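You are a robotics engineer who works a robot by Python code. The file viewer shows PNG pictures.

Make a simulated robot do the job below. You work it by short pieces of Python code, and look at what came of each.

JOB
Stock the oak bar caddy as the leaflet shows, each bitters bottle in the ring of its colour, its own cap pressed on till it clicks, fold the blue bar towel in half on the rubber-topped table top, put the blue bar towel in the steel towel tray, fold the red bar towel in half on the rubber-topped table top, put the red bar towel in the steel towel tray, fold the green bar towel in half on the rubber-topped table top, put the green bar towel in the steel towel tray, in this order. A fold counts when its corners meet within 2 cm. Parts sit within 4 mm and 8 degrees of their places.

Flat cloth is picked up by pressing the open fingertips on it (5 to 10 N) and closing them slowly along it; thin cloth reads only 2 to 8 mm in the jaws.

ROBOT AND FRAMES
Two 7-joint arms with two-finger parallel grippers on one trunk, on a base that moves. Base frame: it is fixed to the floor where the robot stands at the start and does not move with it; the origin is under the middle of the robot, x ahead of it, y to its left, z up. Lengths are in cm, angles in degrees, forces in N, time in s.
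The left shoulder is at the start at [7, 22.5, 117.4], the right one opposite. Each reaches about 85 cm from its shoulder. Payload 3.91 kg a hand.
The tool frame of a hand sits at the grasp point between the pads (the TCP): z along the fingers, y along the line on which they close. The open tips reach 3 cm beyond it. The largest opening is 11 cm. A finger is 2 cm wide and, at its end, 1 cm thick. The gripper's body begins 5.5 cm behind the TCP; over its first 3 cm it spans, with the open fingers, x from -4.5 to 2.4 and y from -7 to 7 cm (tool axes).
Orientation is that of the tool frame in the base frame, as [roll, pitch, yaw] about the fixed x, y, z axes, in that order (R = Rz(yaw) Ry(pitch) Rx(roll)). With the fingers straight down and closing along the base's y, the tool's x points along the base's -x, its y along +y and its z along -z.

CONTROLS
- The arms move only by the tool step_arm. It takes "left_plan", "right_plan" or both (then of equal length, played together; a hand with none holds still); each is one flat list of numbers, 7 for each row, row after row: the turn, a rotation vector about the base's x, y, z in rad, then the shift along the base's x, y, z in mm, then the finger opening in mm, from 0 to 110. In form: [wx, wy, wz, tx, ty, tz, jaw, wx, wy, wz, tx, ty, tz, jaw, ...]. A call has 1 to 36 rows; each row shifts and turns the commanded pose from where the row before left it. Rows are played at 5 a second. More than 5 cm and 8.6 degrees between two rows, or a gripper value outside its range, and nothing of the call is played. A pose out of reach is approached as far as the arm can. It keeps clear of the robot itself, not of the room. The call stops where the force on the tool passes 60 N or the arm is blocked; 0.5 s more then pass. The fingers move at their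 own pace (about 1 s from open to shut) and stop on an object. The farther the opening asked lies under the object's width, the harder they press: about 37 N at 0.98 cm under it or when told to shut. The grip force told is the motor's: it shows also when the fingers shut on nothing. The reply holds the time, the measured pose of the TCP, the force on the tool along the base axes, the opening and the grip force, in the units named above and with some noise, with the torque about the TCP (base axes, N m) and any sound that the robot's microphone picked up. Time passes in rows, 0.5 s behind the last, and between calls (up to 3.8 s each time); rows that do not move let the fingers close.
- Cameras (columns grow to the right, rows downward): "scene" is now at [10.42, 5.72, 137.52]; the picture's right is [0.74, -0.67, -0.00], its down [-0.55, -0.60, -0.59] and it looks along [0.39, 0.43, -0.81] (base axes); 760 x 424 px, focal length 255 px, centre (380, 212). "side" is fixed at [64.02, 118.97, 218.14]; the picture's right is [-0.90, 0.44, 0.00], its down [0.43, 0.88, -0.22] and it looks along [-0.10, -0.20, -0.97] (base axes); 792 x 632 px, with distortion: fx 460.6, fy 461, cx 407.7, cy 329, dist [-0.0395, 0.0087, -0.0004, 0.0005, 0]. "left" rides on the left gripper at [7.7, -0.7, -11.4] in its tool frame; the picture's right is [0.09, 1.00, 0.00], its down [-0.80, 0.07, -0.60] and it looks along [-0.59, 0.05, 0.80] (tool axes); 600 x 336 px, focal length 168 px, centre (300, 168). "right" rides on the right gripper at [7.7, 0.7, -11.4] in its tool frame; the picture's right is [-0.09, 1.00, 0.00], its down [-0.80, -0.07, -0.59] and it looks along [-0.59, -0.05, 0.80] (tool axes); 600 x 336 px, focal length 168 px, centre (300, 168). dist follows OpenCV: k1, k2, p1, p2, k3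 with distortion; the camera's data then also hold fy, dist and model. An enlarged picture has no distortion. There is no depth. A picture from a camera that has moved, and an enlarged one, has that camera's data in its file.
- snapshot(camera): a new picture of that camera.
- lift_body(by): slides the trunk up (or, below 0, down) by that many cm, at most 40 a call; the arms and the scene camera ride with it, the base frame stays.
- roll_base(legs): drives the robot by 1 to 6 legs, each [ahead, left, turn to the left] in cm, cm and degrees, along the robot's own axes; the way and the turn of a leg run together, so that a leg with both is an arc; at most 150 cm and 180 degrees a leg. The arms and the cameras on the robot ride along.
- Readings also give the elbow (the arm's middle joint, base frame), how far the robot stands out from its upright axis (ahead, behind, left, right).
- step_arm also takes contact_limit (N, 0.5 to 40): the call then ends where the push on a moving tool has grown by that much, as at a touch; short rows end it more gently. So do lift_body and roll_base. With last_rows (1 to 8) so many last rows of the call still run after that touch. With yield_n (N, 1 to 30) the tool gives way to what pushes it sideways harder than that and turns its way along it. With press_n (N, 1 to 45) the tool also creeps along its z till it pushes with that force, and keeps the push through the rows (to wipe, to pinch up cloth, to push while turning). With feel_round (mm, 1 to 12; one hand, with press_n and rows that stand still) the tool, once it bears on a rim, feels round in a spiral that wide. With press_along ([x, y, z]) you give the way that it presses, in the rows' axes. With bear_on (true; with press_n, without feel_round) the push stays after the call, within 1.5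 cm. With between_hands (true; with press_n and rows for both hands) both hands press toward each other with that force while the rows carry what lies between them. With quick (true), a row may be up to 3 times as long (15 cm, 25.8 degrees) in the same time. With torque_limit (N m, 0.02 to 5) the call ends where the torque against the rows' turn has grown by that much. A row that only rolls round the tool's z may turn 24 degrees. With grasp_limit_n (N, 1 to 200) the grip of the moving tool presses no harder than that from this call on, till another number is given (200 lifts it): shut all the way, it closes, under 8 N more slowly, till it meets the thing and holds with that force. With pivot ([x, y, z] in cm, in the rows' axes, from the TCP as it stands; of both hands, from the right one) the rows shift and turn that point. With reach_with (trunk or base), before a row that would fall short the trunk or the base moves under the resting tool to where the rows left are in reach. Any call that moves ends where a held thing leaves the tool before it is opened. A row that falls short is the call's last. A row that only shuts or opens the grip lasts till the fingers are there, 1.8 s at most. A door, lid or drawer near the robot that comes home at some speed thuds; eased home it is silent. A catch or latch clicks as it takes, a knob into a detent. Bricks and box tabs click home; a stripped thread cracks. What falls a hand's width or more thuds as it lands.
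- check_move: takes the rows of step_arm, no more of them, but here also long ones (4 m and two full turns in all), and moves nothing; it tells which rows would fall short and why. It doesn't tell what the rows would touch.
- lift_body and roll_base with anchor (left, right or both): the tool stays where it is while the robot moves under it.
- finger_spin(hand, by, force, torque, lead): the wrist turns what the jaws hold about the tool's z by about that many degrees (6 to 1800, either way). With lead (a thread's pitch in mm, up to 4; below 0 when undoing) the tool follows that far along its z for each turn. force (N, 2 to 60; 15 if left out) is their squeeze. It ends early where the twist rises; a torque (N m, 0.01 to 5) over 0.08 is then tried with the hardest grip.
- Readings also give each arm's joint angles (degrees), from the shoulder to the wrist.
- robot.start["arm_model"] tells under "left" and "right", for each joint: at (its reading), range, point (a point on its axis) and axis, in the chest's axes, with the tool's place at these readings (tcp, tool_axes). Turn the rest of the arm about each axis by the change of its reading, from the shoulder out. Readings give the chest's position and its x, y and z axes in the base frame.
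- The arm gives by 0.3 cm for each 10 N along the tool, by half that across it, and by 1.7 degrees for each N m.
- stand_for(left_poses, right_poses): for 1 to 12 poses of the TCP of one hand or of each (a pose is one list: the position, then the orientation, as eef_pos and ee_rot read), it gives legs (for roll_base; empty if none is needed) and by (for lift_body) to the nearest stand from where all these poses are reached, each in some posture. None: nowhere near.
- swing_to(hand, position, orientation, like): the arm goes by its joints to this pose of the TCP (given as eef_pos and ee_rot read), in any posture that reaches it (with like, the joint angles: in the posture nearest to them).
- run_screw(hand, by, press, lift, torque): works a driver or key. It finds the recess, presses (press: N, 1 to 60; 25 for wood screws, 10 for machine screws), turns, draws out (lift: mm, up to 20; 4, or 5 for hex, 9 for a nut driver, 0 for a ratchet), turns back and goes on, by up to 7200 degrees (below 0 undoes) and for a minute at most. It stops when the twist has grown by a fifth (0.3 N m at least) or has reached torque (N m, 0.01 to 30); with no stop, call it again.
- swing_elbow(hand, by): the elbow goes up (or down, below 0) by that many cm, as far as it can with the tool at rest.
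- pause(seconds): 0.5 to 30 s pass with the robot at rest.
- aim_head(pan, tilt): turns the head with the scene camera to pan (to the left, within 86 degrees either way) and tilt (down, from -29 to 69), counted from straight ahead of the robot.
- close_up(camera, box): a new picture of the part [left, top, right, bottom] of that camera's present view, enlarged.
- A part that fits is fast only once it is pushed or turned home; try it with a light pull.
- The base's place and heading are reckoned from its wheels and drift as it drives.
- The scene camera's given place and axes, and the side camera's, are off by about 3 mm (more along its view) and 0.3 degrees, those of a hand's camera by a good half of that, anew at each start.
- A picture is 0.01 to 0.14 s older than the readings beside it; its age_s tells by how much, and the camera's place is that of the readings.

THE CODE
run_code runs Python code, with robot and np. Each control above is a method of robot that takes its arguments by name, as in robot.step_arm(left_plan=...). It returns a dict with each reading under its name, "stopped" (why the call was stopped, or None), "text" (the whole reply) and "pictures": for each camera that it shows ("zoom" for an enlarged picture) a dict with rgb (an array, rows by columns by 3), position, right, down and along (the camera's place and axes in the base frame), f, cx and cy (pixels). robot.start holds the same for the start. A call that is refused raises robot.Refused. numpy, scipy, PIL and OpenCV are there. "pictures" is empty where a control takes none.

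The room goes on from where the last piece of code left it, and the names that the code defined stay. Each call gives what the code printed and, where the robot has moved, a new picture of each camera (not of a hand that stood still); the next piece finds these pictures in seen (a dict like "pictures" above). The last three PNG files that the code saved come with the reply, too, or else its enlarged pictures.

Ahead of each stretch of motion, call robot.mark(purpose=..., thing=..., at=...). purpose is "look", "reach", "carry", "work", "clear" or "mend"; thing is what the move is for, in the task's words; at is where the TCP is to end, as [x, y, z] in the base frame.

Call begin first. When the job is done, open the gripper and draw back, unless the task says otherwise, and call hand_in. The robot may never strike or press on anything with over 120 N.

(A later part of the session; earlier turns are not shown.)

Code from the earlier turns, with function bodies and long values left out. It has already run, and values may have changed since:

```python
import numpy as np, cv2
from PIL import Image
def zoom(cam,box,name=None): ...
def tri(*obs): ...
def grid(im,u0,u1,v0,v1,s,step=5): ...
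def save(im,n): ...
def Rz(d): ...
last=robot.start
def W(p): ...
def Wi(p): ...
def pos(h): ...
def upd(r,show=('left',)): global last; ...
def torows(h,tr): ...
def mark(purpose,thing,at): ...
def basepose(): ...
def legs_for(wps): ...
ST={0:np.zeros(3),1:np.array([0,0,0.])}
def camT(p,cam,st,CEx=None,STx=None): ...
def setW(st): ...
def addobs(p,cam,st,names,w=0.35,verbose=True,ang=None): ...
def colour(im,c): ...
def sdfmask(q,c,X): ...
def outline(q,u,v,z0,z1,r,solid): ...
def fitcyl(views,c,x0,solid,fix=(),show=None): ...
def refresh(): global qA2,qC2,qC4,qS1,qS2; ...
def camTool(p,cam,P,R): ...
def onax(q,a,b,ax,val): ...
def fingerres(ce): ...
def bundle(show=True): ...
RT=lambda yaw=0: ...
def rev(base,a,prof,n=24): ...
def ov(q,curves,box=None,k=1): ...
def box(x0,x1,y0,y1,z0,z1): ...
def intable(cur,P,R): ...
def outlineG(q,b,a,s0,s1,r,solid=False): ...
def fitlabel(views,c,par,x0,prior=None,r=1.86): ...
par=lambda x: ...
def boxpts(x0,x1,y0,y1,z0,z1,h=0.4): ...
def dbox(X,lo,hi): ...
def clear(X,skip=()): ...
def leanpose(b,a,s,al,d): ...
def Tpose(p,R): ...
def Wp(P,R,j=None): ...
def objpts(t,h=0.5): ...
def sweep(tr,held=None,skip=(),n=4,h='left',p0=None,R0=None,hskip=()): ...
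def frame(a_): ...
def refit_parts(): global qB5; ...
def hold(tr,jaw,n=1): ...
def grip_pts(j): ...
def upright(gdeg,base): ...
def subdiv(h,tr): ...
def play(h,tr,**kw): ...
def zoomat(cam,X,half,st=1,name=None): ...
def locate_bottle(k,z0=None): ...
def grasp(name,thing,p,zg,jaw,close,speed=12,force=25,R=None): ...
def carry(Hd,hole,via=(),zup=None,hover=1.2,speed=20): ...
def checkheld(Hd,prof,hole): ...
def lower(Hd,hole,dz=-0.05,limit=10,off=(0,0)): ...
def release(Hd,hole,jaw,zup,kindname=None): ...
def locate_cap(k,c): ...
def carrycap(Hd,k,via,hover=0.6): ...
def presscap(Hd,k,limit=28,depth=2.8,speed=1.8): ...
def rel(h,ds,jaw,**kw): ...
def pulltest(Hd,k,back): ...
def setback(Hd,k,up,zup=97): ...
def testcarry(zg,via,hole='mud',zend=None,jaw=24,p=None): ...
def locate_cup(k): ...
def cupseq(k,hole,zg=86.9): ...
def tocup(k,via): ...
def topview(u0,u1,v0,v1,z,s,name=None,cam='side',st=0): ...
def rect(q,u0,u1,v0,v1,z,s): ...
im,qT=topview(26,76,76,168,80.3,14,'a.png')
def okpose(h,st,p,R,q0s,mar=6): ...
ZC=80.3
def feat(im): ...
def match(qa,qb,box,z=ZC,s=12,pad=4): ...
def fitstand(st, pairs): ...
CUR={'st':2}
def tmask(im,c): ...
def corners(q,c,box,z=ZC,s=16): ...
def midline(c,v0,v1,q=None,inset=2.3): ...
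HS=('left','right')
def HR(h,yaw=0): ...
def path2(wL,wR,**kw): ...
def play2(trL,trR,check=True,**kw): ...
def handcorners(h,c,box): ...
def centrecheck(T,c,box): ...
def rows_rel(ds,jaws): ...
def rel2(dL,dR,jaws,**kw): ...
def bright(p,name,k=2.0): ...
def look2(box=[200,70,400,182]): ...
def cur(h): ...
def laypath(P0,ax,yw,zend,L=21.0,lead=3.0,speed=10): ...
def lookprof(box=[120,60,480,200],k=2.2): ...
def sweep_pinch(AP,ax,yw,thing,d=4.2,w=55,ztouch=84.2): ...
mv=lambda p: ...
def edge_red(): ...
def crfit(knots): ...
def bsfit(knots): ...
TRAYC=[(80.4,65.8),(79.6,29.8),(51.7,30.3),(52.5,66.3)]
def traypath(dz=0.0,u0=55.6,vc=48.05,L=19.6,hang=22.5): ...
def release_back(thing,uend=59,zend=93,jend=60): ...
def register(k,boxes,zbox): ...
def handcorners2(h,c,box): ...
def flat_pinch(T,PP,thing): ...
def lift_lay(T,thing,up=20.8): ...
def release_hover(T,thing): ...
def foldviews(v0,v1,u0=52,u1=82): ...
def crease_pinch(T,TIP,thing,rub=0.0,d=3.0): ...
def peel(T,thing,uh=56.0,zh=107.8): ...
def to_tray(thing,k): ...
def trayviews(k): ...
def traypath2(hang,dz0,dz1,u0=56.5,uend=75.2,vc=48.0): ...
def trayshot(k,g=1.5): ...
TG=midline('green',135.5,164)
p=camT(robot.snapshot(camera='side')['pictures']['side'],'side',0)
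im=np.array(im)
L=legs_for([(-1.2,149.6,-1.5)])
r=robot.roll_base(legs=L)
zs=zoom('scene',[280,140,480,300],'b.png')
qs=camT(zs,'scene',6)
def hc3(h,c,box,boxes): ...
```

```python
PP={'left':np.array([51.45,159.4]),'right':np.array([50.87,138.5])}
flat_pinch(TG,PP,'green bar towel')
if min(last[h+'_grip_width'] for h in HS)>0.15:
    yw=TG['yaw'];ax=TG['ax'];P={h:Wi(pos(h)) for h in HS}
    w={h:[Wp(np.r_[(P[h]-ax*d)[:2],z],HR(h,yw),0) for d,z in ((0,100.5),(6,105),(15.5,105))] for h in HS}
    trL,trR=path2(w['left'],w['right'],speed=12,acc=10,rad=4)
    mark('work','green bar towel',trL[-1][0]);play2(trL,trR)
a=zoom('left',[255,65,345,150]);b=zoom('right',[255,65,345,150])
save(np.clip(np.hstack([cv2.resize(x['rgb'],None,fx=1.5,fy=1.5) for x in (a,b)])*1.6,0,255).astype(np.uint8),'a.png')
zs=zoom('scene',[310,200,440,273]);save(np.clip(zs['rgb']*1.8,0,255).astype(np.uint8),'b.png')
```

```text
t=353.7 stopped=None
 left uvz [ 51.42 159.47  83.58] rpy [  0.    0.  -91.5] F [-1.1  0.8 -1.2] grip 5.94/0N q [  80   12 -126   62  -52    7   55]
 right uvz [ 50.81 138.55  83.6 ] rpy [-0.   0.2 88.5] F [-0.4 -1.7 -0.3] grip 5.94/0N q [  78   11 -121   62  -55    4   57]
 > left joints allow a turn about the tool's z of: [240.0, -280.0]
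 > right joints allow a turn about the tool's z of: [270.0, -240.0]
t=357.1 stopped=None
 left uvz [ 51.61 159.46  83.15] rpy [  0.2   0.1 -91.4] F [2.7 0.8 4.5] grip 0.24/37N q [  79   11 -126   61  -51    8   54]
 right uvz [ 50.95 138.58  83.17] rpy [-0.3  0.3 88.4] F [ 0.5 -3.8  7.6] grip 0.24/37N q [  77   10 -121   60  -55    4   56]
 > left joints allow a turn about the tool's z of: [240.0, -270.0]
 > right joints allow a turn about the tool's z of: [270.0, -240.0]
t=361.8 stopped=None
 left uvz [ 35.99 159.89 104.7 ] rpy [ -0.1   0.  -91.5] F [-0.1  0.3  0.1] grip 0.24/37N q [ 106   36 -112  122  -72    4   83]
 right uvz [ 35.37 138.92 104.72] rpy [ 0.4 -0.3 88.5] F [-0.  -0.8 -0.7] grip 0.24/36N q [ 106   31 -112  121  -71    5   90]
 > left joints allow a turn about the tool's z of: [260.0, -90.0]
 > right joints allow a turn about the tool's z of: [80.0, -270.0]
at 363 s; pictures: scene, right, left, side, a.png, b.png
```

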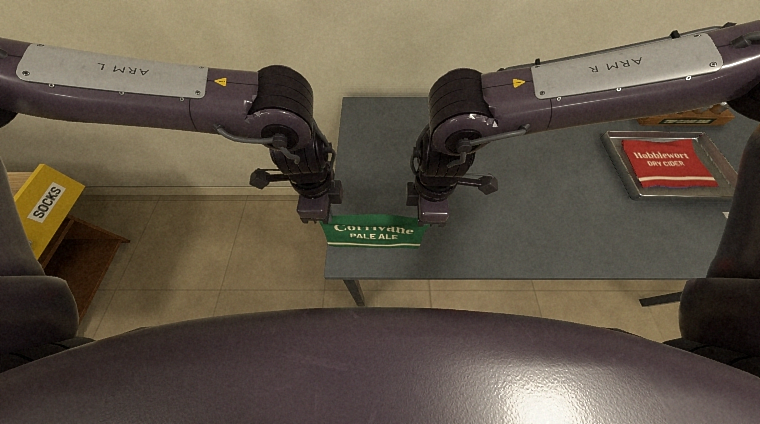

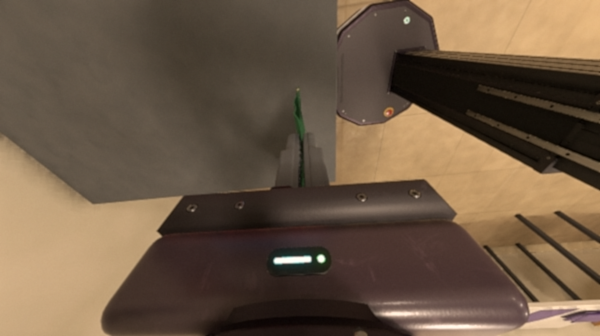

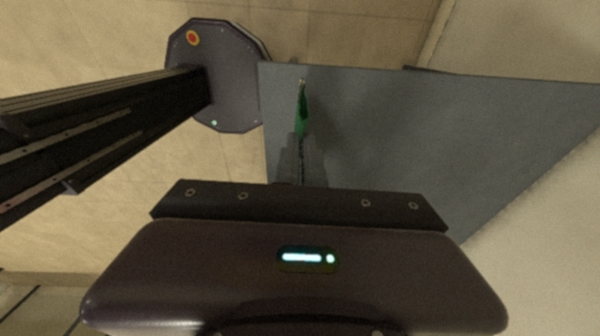

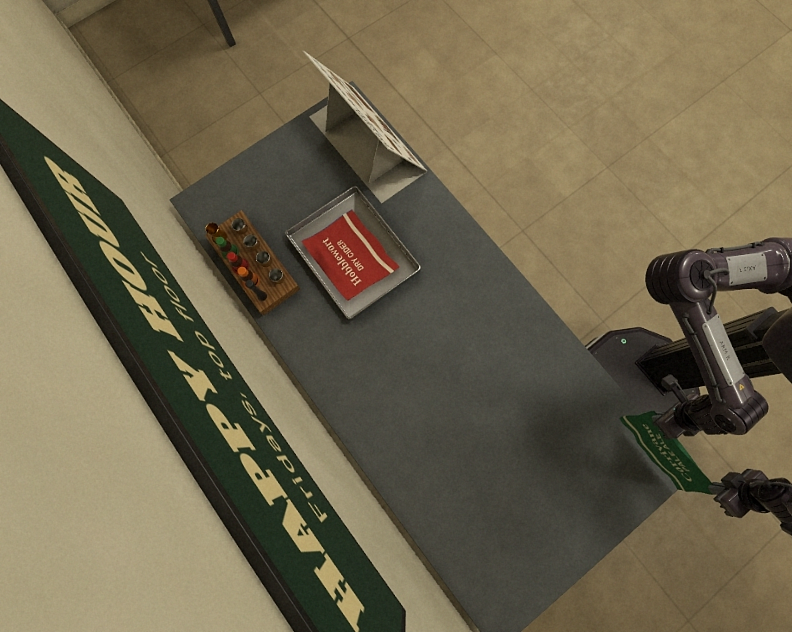

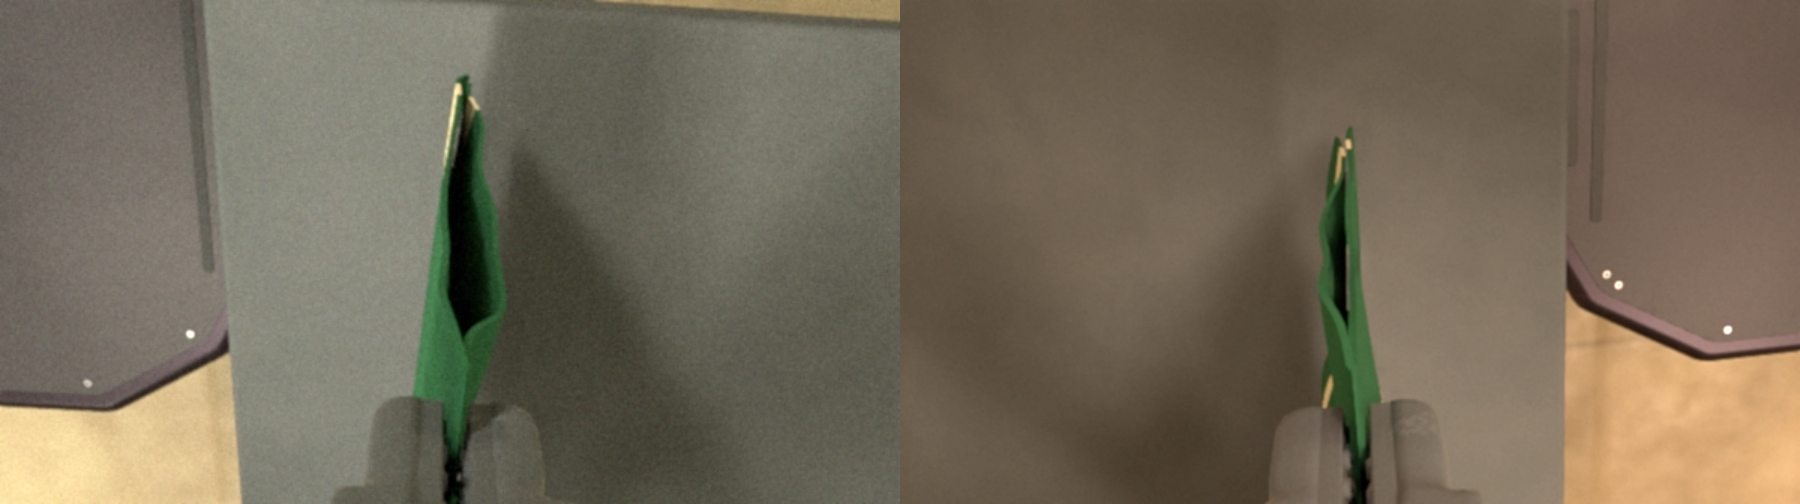

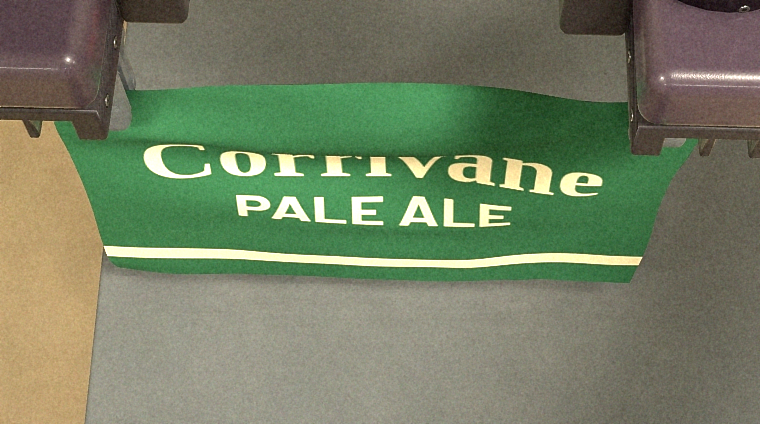

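```python
qs=camT(zs,'scene',6);qa=camT(a,'left',6);qb=camT(b,'right',6)
cL=tri((qs,118,267),(qa,466/1.5,75/1.5));cR=tri((qs,629,283),(qb,(1351-900)/1.5,127/1.5));print(cL,cR,[Wi(pos(h)) for h in HS])
```

```text
(array([ 36.28, 162.65,  82.8 ]), [0.03, 0.03]) (array([ 35.01, 137.43,  83.83]), [0.14, 0.14]) [array([ 35.99, 159.89, 104.7 ]), array([ 35.37, 138.92, 104.72])]
at 363 s; pictures: none, as the robot has not moved
```

```python
yw=TG['yaw'];ax=TG['ax'];P={h:Wi(pos(h)) for h in HS};L=19.7
pts=[(0.0,103.3),(1.2,101.3),(5.2,98.0),(11.3,92.3),(L-2.3,86.8),(L,84.5)]
w={h:[Wp(np.r_[(P[h]+ax*d)[:2]+[0,-1.3],z],HR(h,yw),0) for d,z in pts] for h in HS}
trL,trR=path2(w['left'],w['right'],speed=10,acc=10,rad=2.5)
mark('work','green bar towel',trL[-1][0]);play2(trL,trR)
qs=camT(zoom('scene',[305,165,455,270]),'scene',6)
save(grid(np.clip(rect(qs,32,62,131,166,80.4,22)*1.7,0,255).astype(np.uint8),32,62,131,166,22),'b.png')
a=zoom('left',[80,70,350,221]);b=zoom('right',[250,80,520,231])
save(np.clip(np.vstack([cv2.resize(x['rgb'],None,fx=1.6,fy=1.6) for x in (a,b)])*1.7,0,255).astype(np.uint8),'a.png')
```

```text
t=368.0 stopped=None
 left uvz [ 55.65 158.01  84.43] rpy [ -0.1   0.1 -91.5] F [-0.8 -1.7  0.4] grip 0.24/37N q [  78    4 -126   46  -55   15   49]
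 right uvz [ 55.03 137.15  84.48] rpy [-0.2  0.1 88.5] F [-0.1 -0.6  0.2] grip 0.24/37N q [  79    7 -125   51  -54   12   53]
 > left joints allow a turn about the tool's z of: [230.0, -270.0]
 > right joints allow a turn about the tool's z of: [280.0, -240.0]
at 368 s; pictures: scene, right, left, side, b.png, a.png
```

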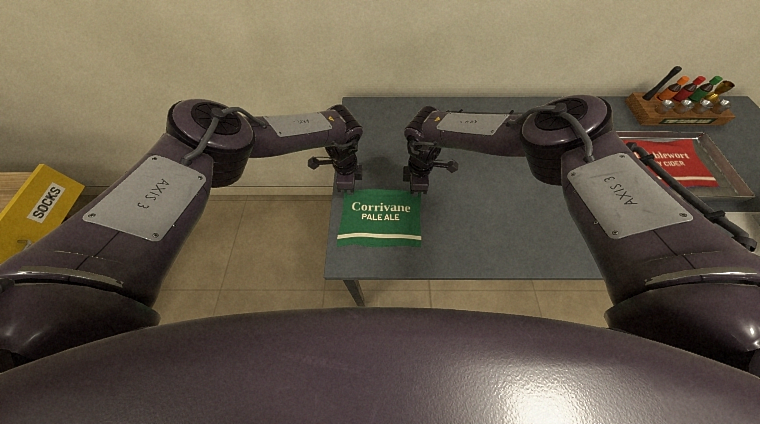

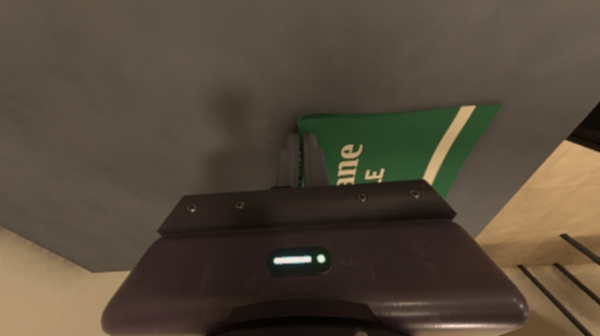

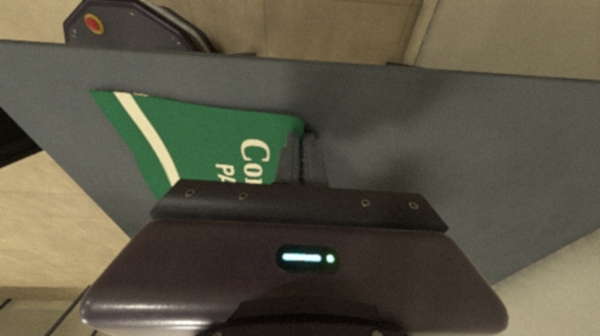

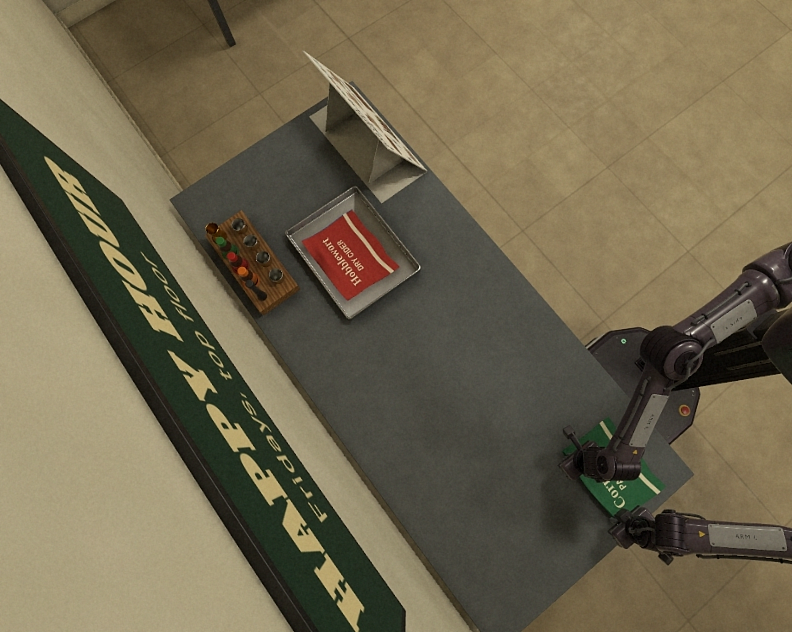

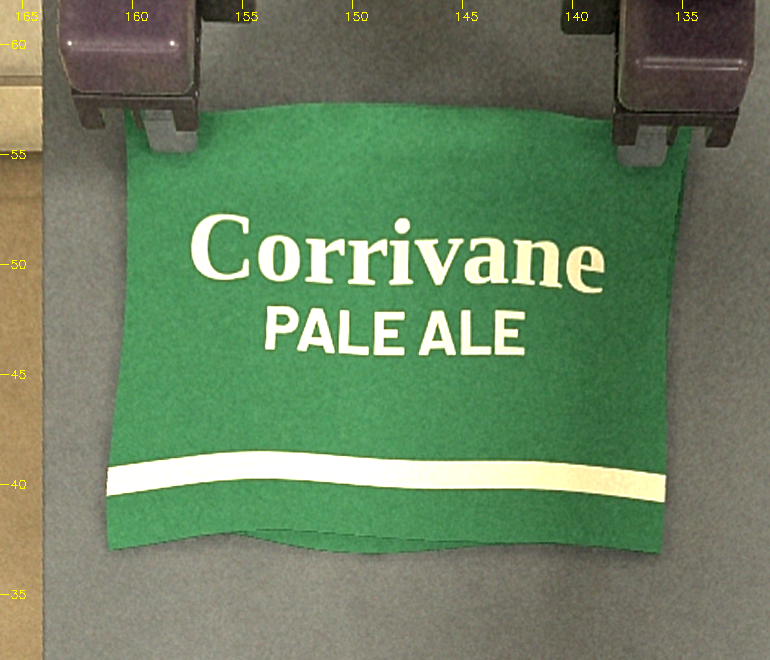

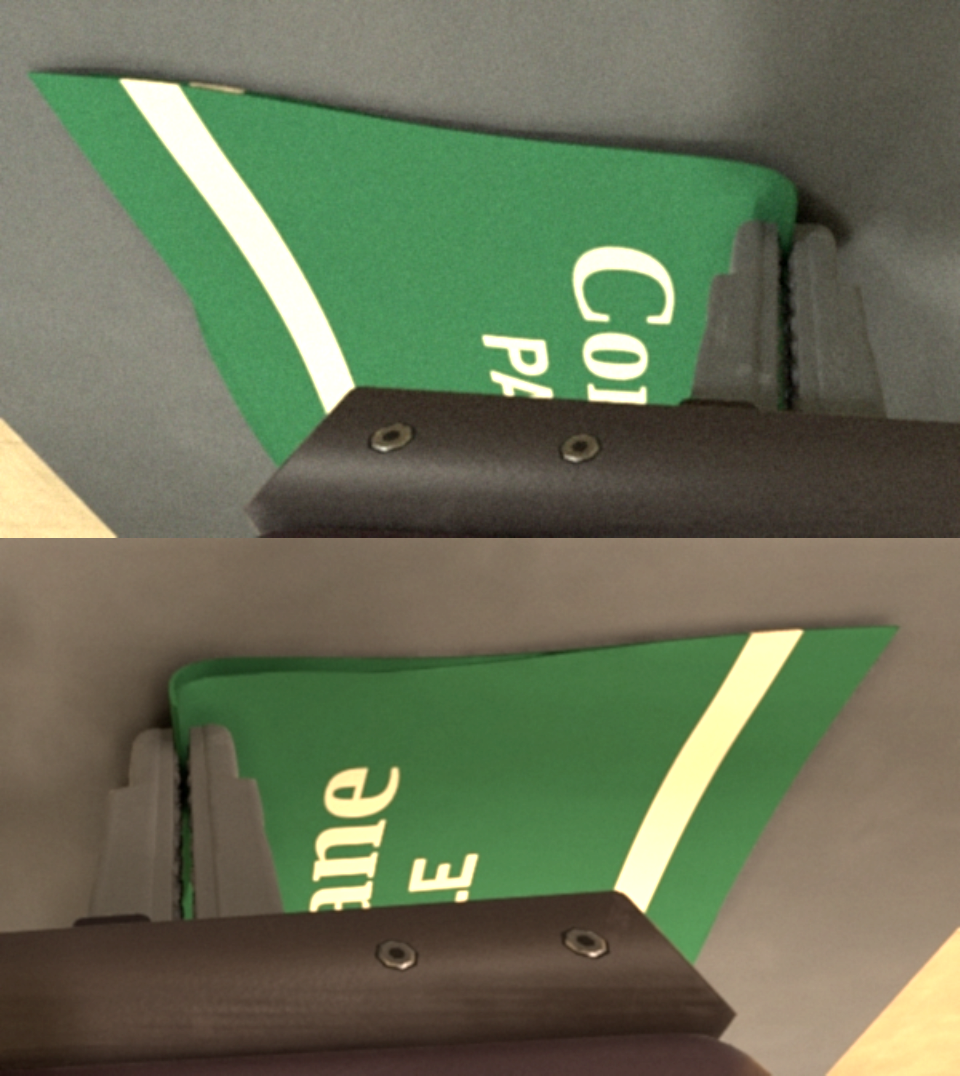

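```python
release_hover(TG,'green bar towel')
foldviews(135.5,161,32,62)
```

```text
t=370.3 stopped=None
 left uvz [ 55.61 158.06  87.39] rpy [  0.2  -0.2 -91.8] F [-0.8  0.  -1.4] grip 4.33/0N q [  82    7 -123   53  -57   13   50]
 right uvz [ 55.06 137.16  87.29] rpy [-0.1  0.  88.6] F [ 0.2 -1.9 -0.6] grip 4.53/0N q [  83    9 -123   56  -57   12   54]
 > left joints allow a turn about the tool's z of: [240.0, -290.0]
 > right joints allow a turn about the tool's z of: [290.0, -240.0]
at 370 s; pictures: scene, right, left, side, a.png, b.png, c.png
```

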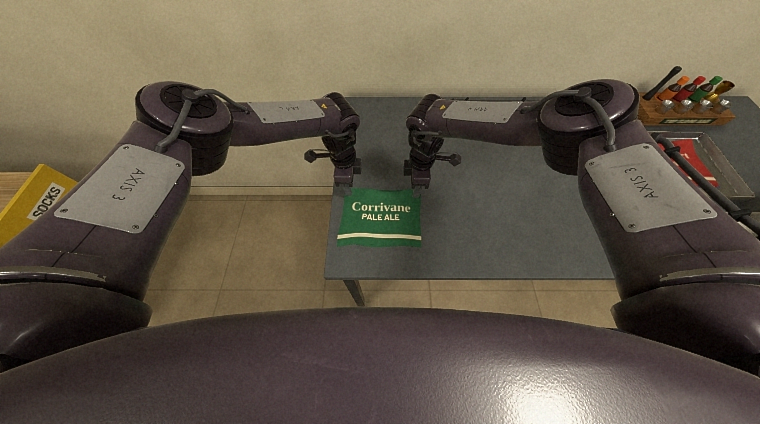

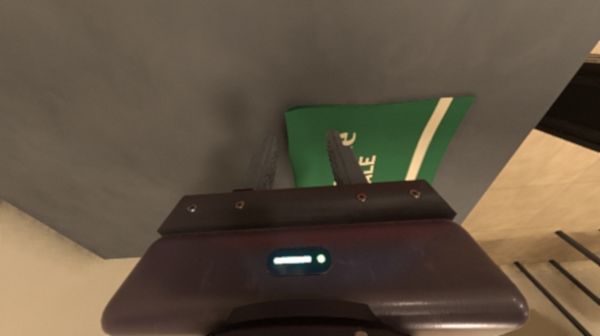

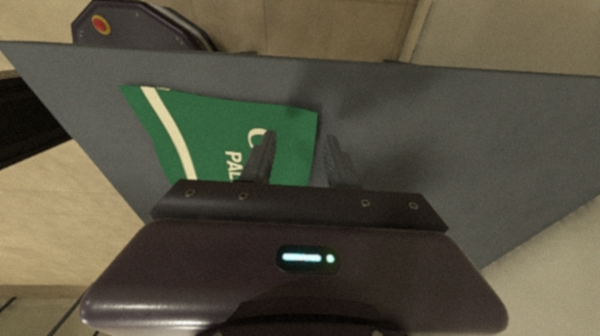

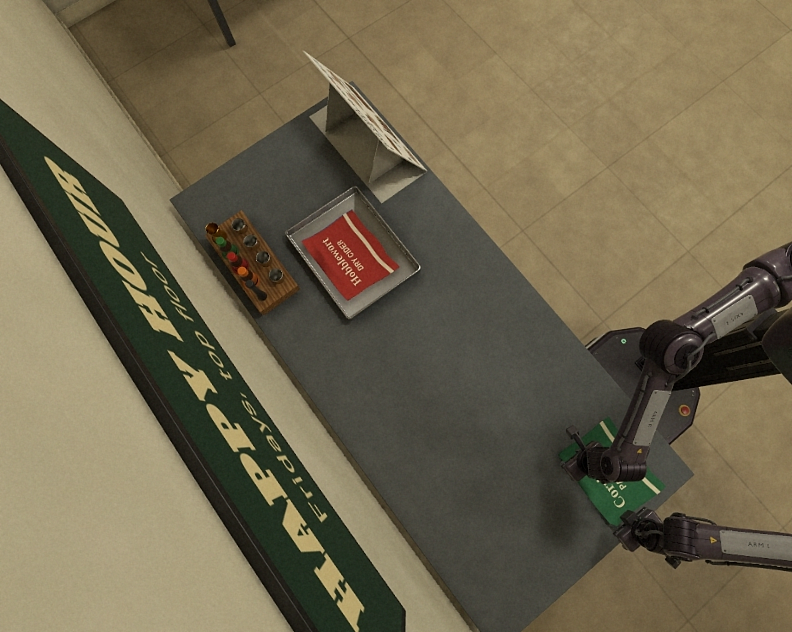

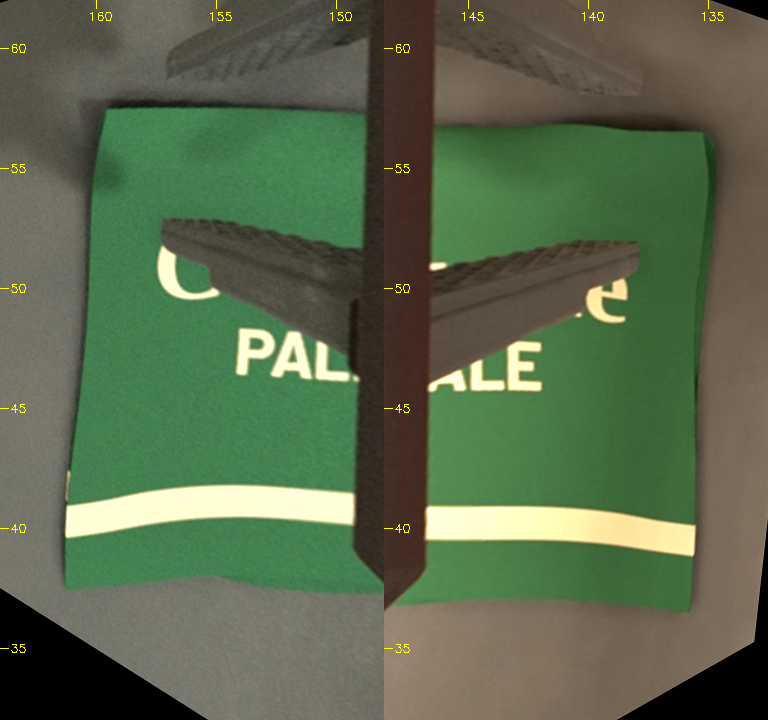

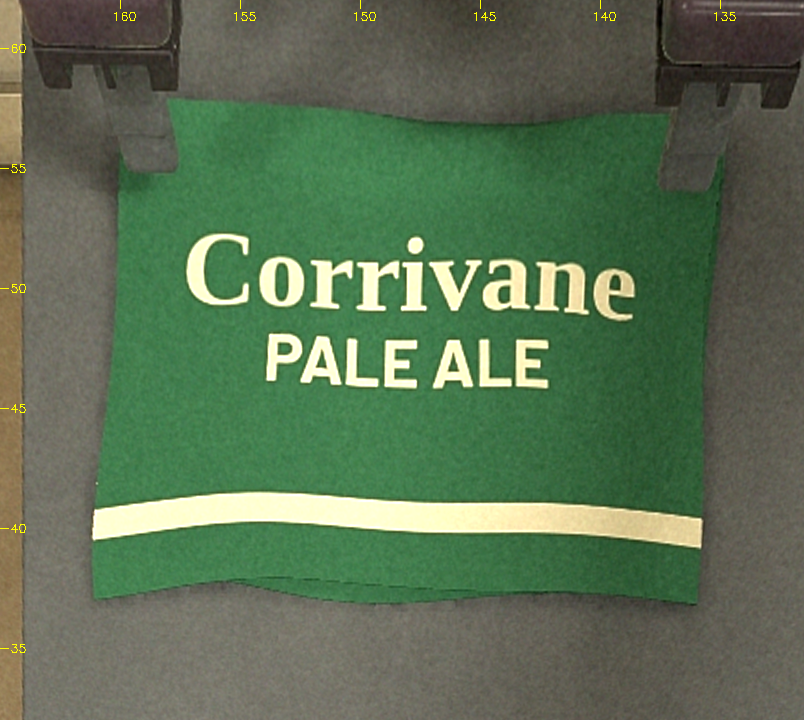

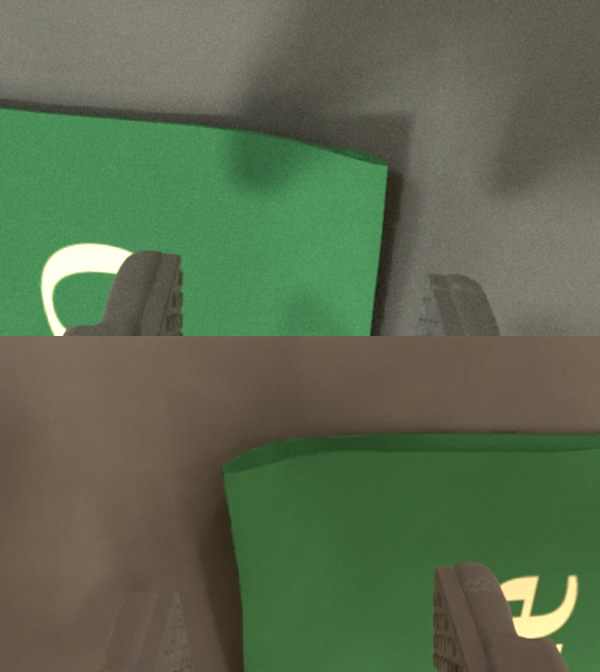

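```python
crease_pinch(TG,{'left':np.array([57.35,158.0]),'right':np.array([56.55,137.25])},'green bar towel')
lookprof([220,90,400,191],k=1.6);os_=Image.open('a.png');os_.save('c.png')
if min(last[h+'_grip_width'] for h in HS)>0.15: peel(TG,'green bar towel',uh=35.4)
a=zoom('left',[255,65,345,150]);b=zoom('right',[255,65,345,150])
save(np.clip(np.hstack([cv2.resize(x['rgb'],None,fx=1.5,fy=1.5) for x in (a,b)])*1.6,0,255).astype(np.uint8),'a.png')
zs=zoom('scene',[310,200,440,273]);save(np.clip(zs['rgb']*1.8,0,255).astype(np.uint8),'b.png')
```

```text
t=371.6 stopped=None
 left uvz [ 56.73 158.01  83.72] rpy [  0.   -0.2 -91.9] F [-1.2  0.6 -1.6] grip 4.33/0N q [  76    1 -126   38  -54   18   46]
 right uvz [ 55.78 137.26  83.81] rpy [ 0.2  0.1 88.2] F [-0.3 -1.4 -0.1] grip 4.53/0N q [  77    4 -125   45  -54   14   51]
 > left joints allow a turn about the tool's z of: [230.0, -270.0]
 > right joints allow a turn about the tool's z of: [270.0, -240.0]
t=375.3 stopped=None
 left uvz [ 55.49 157.93  83.24] rpy [ -0.1  -0.2 -91.4] F [-1.5 -2.2  6.2] grip 0.22/37N q [  76    2 -125   42  -54   15   48]
 right uvz [ 54.66 137.46  83.31] rpy [ 0.3 -0.4 88.5] F [-1.5  1.6  4.9] grip 0.51/28N q [  77    6 -124   47  -54   13   51]
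 > left joints allow a turn about the tool's z of: [230.0, -270.0]
 > right joints allow a turn about the tool's z of: [270.0, -240.0]
t=379.3 stopped=None
 left uvz [ 35.83 158.53 107.66] rpy [  0.3  -0.2 -91.9] F [-1.  -3.5 -0.8] grip 0.22/36N q [ 112   33 -112  123  -72    9   86]
 right uvz [ 35.04 137.81 107.78] rpy [-0.4  0.1 88.3] F [-0.4  2.8 -0.8] grip 0.26/37N q [ 113   33 -114  125  -70   10   92]
 > left joints allow a turn about the tool's z of: [270.0, -90.0]
 > right joints allow a turn about the tool's z of: [80.0, -270.0]
at 380 s; pictures: scene, right, left, side, c.png, a.png, b.png
```

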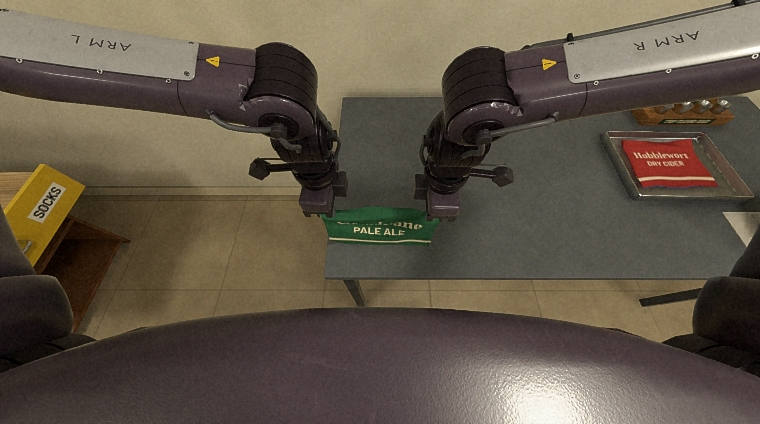

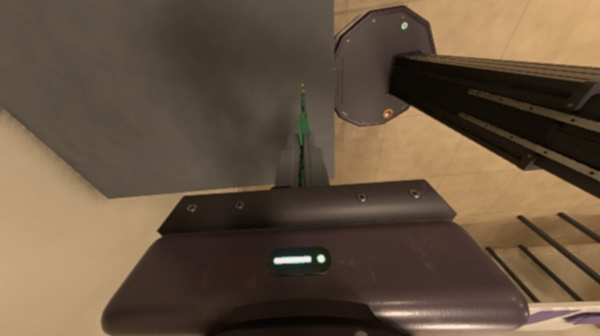

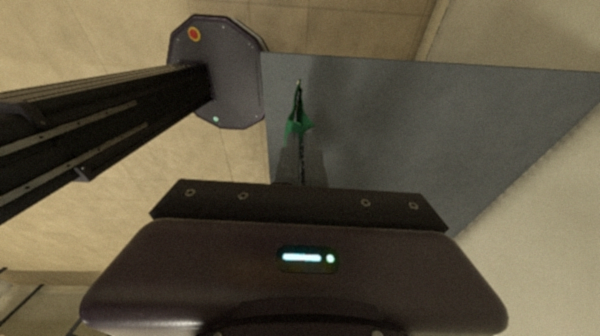

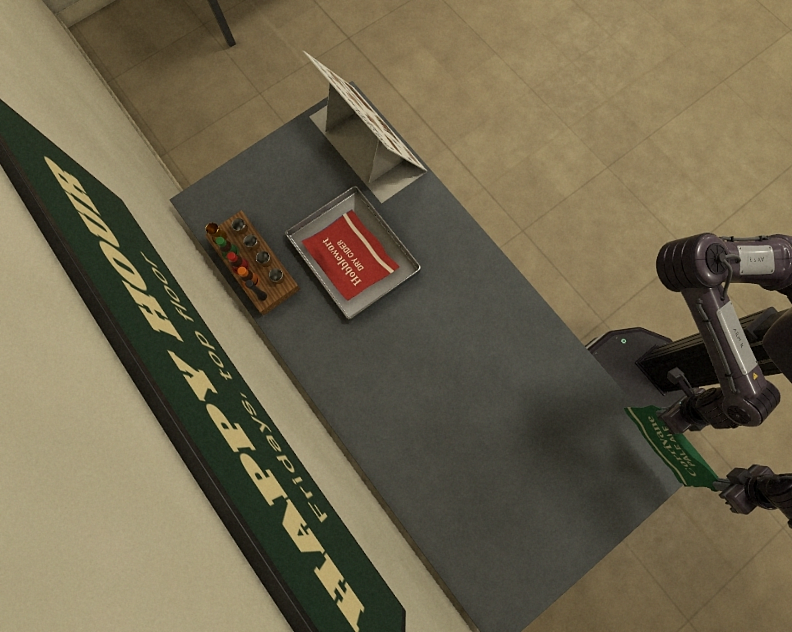

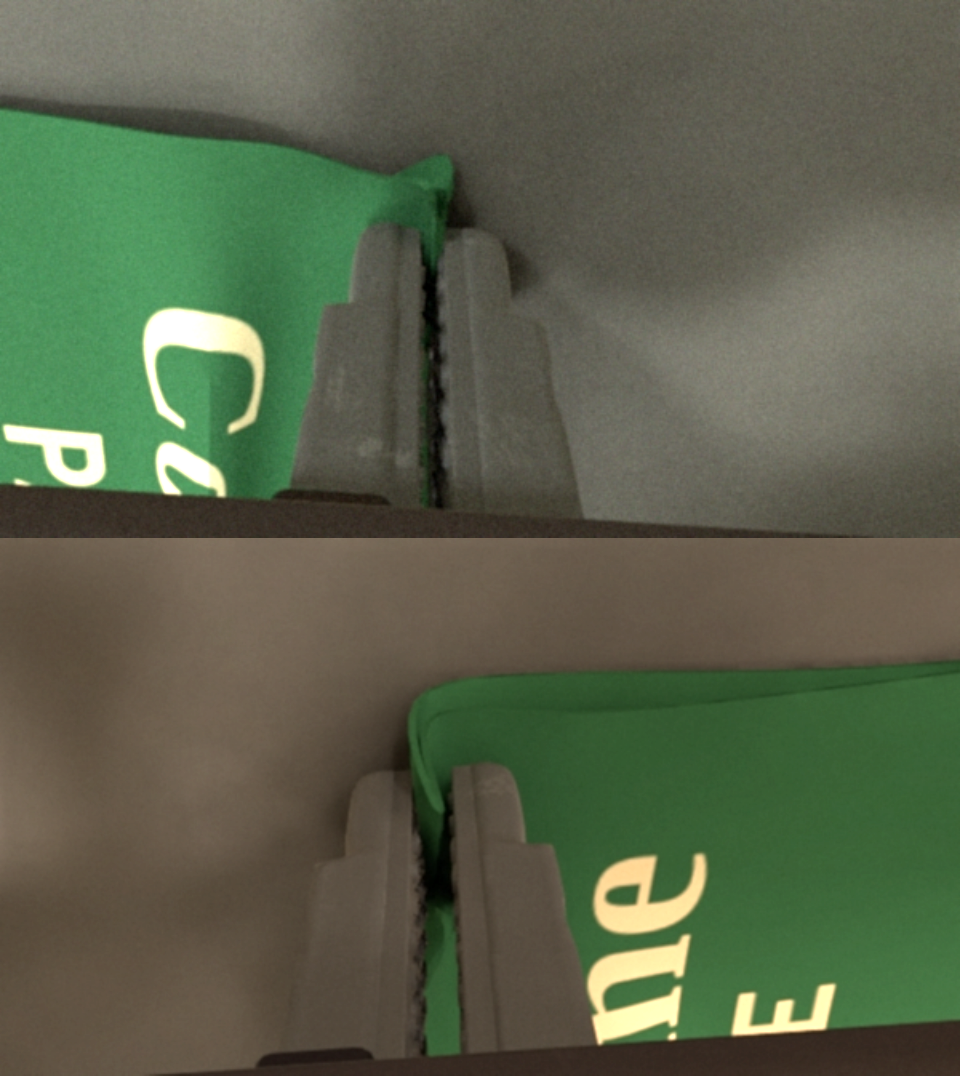

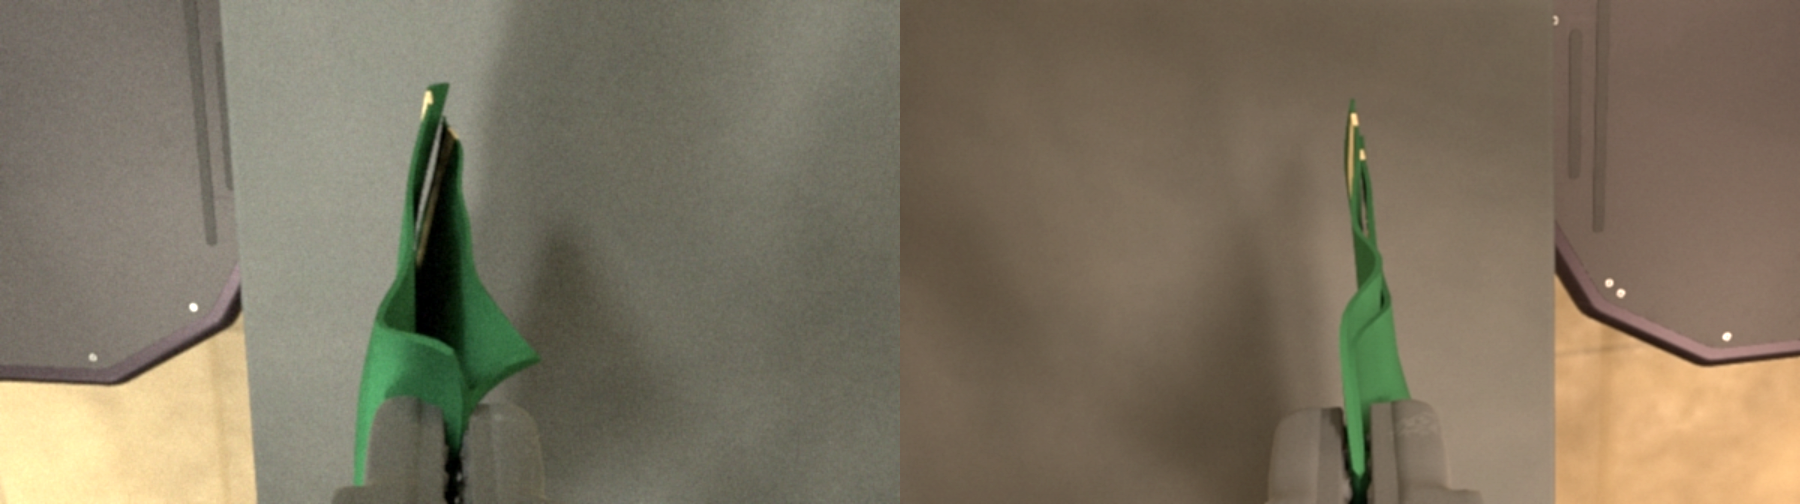

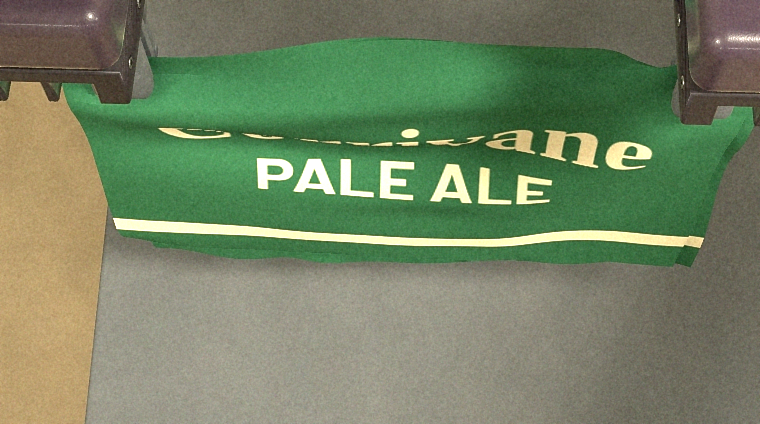

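```python
qs=camT(zs,'scene',6);qa=camT(a,'left',6);qb=camT(b,'right',6)
print('near L',tri((qs,124,237),(qa,447/1.5,83/1.5)),'far L',tri((qs,155,247),(qa,444/1.5,117/1.5)))
print('near R',tri((qs,676,265),(qb,(1360-900)/1.5,135/1.5)),'far R',tri((qs,692,267),(qb,(1352-900)/1.5,99/1.5)))
z1=zoom('scene',[322,228,362,250]);z2=zoom('scene',[400,230,440,252])
save(np.clip(np.vstack([z1['rgb'],z2['rgb']])*2.0,0,255).astype(np.uint8),'a.png')
zd=zoom('side',[615,395,735,500]);save(np.clip(zd['rgb']*1.9,0,255).astype(np.uint8),'b.png')
```

```text
near L (array([ 35.69, 161.34,  88.38]), [0.03, 0.03]) far L (array([ 35.71, 160.18,  86.94]), [0.04, 0.04])
near R (array([ 34.58, 135.97,  87.96]), [0.08, 0.08]) far R (array([ 34.72, 135.12,  87.32]), [0.08, 0.08])
at 380 s; pictures: a.png, b.png
```

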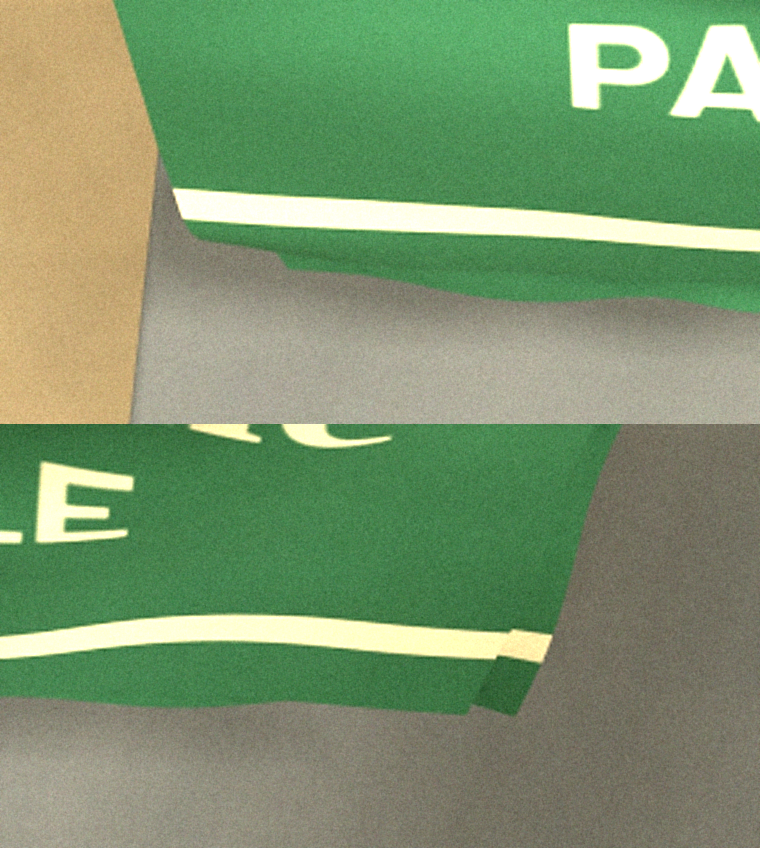

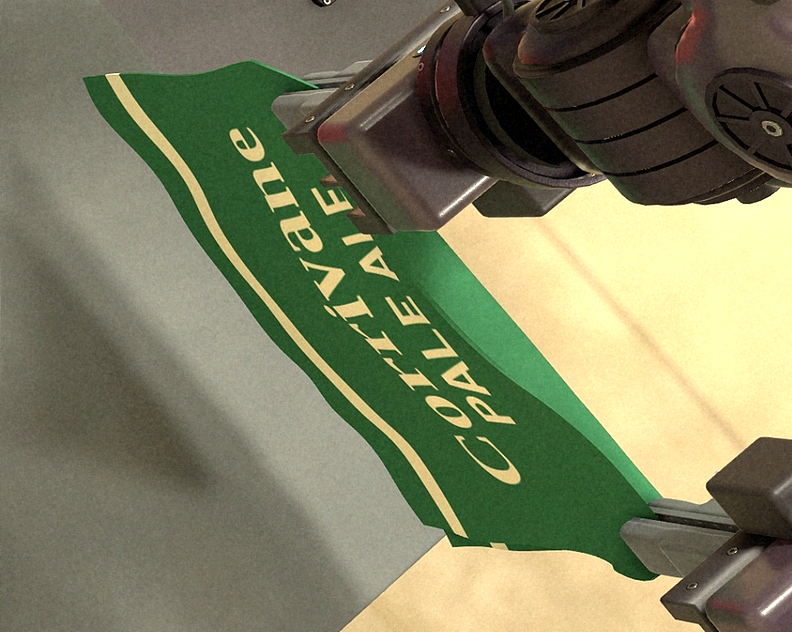

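```python
def to_tray2(thing,k):
    u,v,ph=basepose();hc=(Wi(pos('left'))+Wi(pos('right')))/2;off=Rz(-1.3-ph)[:2,:2]@(hc[:2]-[u,v])
    L=legs_for([(56.0-off[0],48.0-off[1],-1.3)]);print(L)
    mark('carry',thing,W([56.2,58.4,hc[2]]))
    r=robot.roll_base(legs=L);upd(r,HS)
    ST[k]=ST[CUR['st']].copy();CUR['st']=k;setW(k);print(basepose())
to_tray2('green bar towel',7);trayviews(7)
```

```text
[[21.76, -99.12, -1.23]]
t=386.1 stopped=None
 left uvz [ 57.22  60.19 107.66] rpy [  0.3  -0.2 -92.4] F [-0.4 -2.   0.1] grip 0.22/37N q [ 112   33 -112  123  -72    9   86]
 right uvz [ 56.24  39.51 107.77] rpy [-0.4  0.2 87.8] F [-0.4  2.4 -0.9] grip 0.26/37N q [ 113   32 -114  125  -70   10   92]
(np.float64(19.04440107629111), np.float64(49.76424940079209), np.float64(-0.37258984751254687))
at 386 s; pictures: scene, right, left, side, a.png
```

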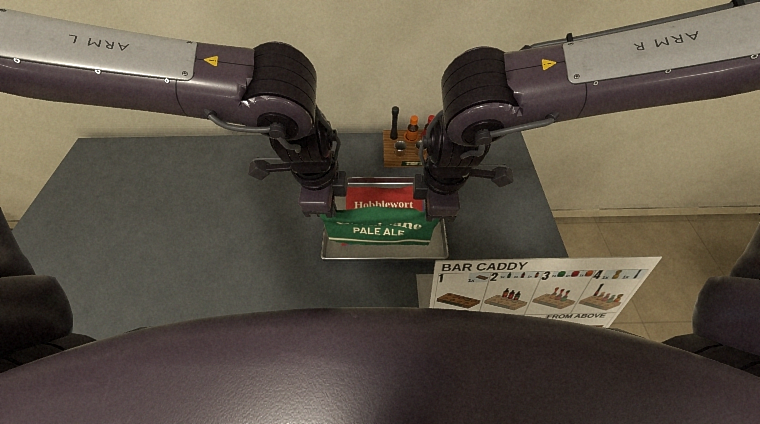

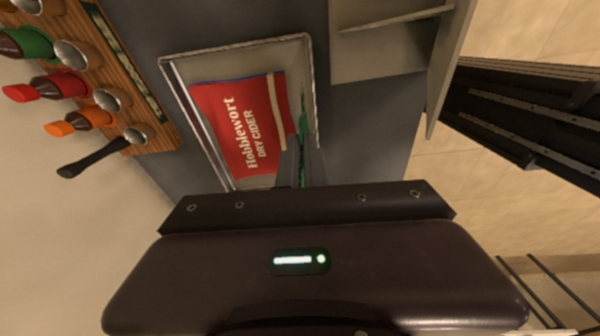

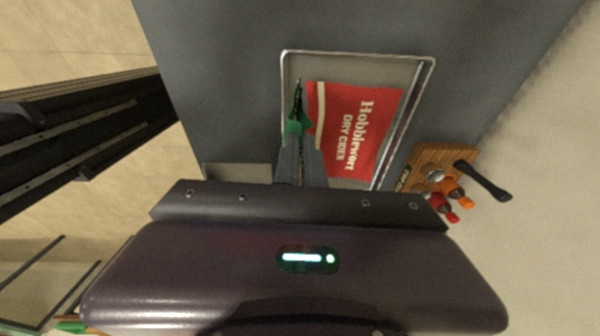

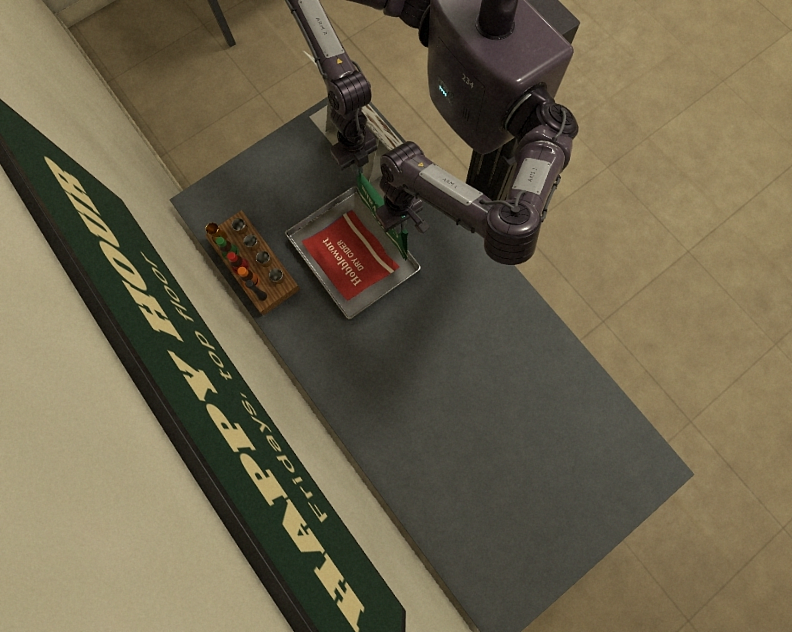

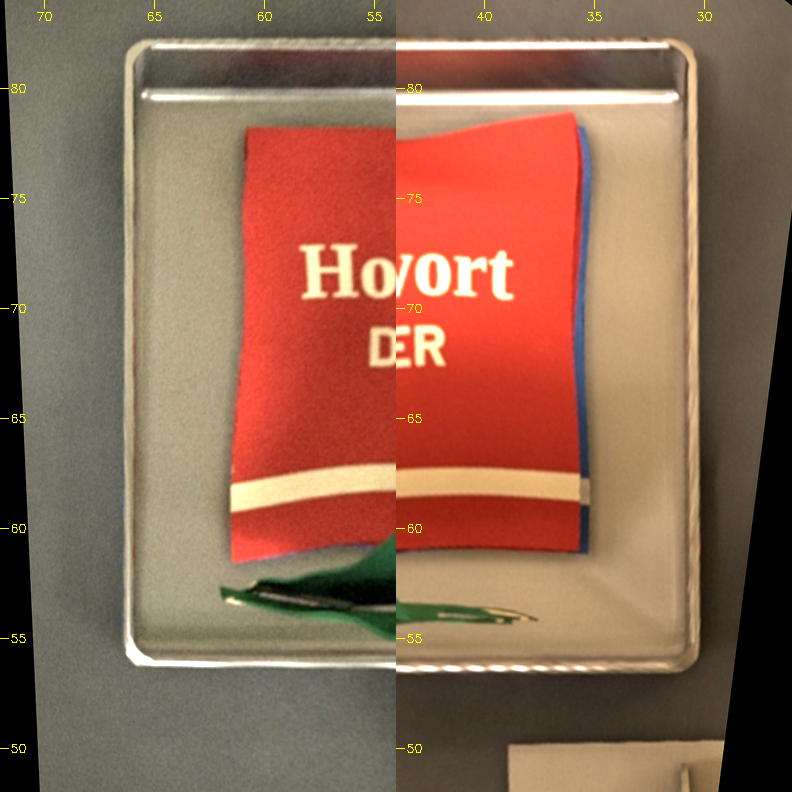

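```python
fitstand(7,list(zip(TRAYC,[(82.25,66.3),(82.2,30.3),(53.4,30.2),(53.8,66.35)])))
print([Wi(pos(h)) for h in HS],basepose())
trL,trR=traypath2({'left':20.9,'right':20.9},0.9,1.2,u0=56.2,uend=74.7+1.6,vc=47.8);print(len(trL),Wi(trL[-1][0]),Wi(trR[-1][0]))
mark('carry','green bar towel',trL[-1][0]);play2(trL,trR)
trayshot(7,1.7)
```

```text
stand 7 [-5.52 -8.05 -5.35] residuals [0.29 0.43 0.48 0.26]
[array([ 55.57,  60.13, 107.66]), array([ 54.23,  39.47, 107.77])] (np.float64(17.21418578572783), np.float64(50.359790302003866), np.float64(-1.3495941401088416))
20 [74.93 57.96 86.  ] [74.46 37.25 86.  ]
t=390.9 stopped=None
 left uvz [75.   57.73 86.02] rpy [ -0.1   0.1 -91.3] F [-2.2 -1.7 -1.6] grip 0.22/37N q [  82    3 -128   50  -54   16   55]
 right uvz [74.51 37.14 85.93] rpy [-0.  -0.3 88.7] F [-0.6  0.6 -0.2] grip 0.26/37N q [  81   10 -124   53  -55   12   50]
 > left joints allow a turn about the tool's z of: [240.0, -270.0]
 > right joints allow a turn about the tool's z of: [290.0, -240.0]
at 391 s; pictures: scene, right, left, side, b.png, a.png
```

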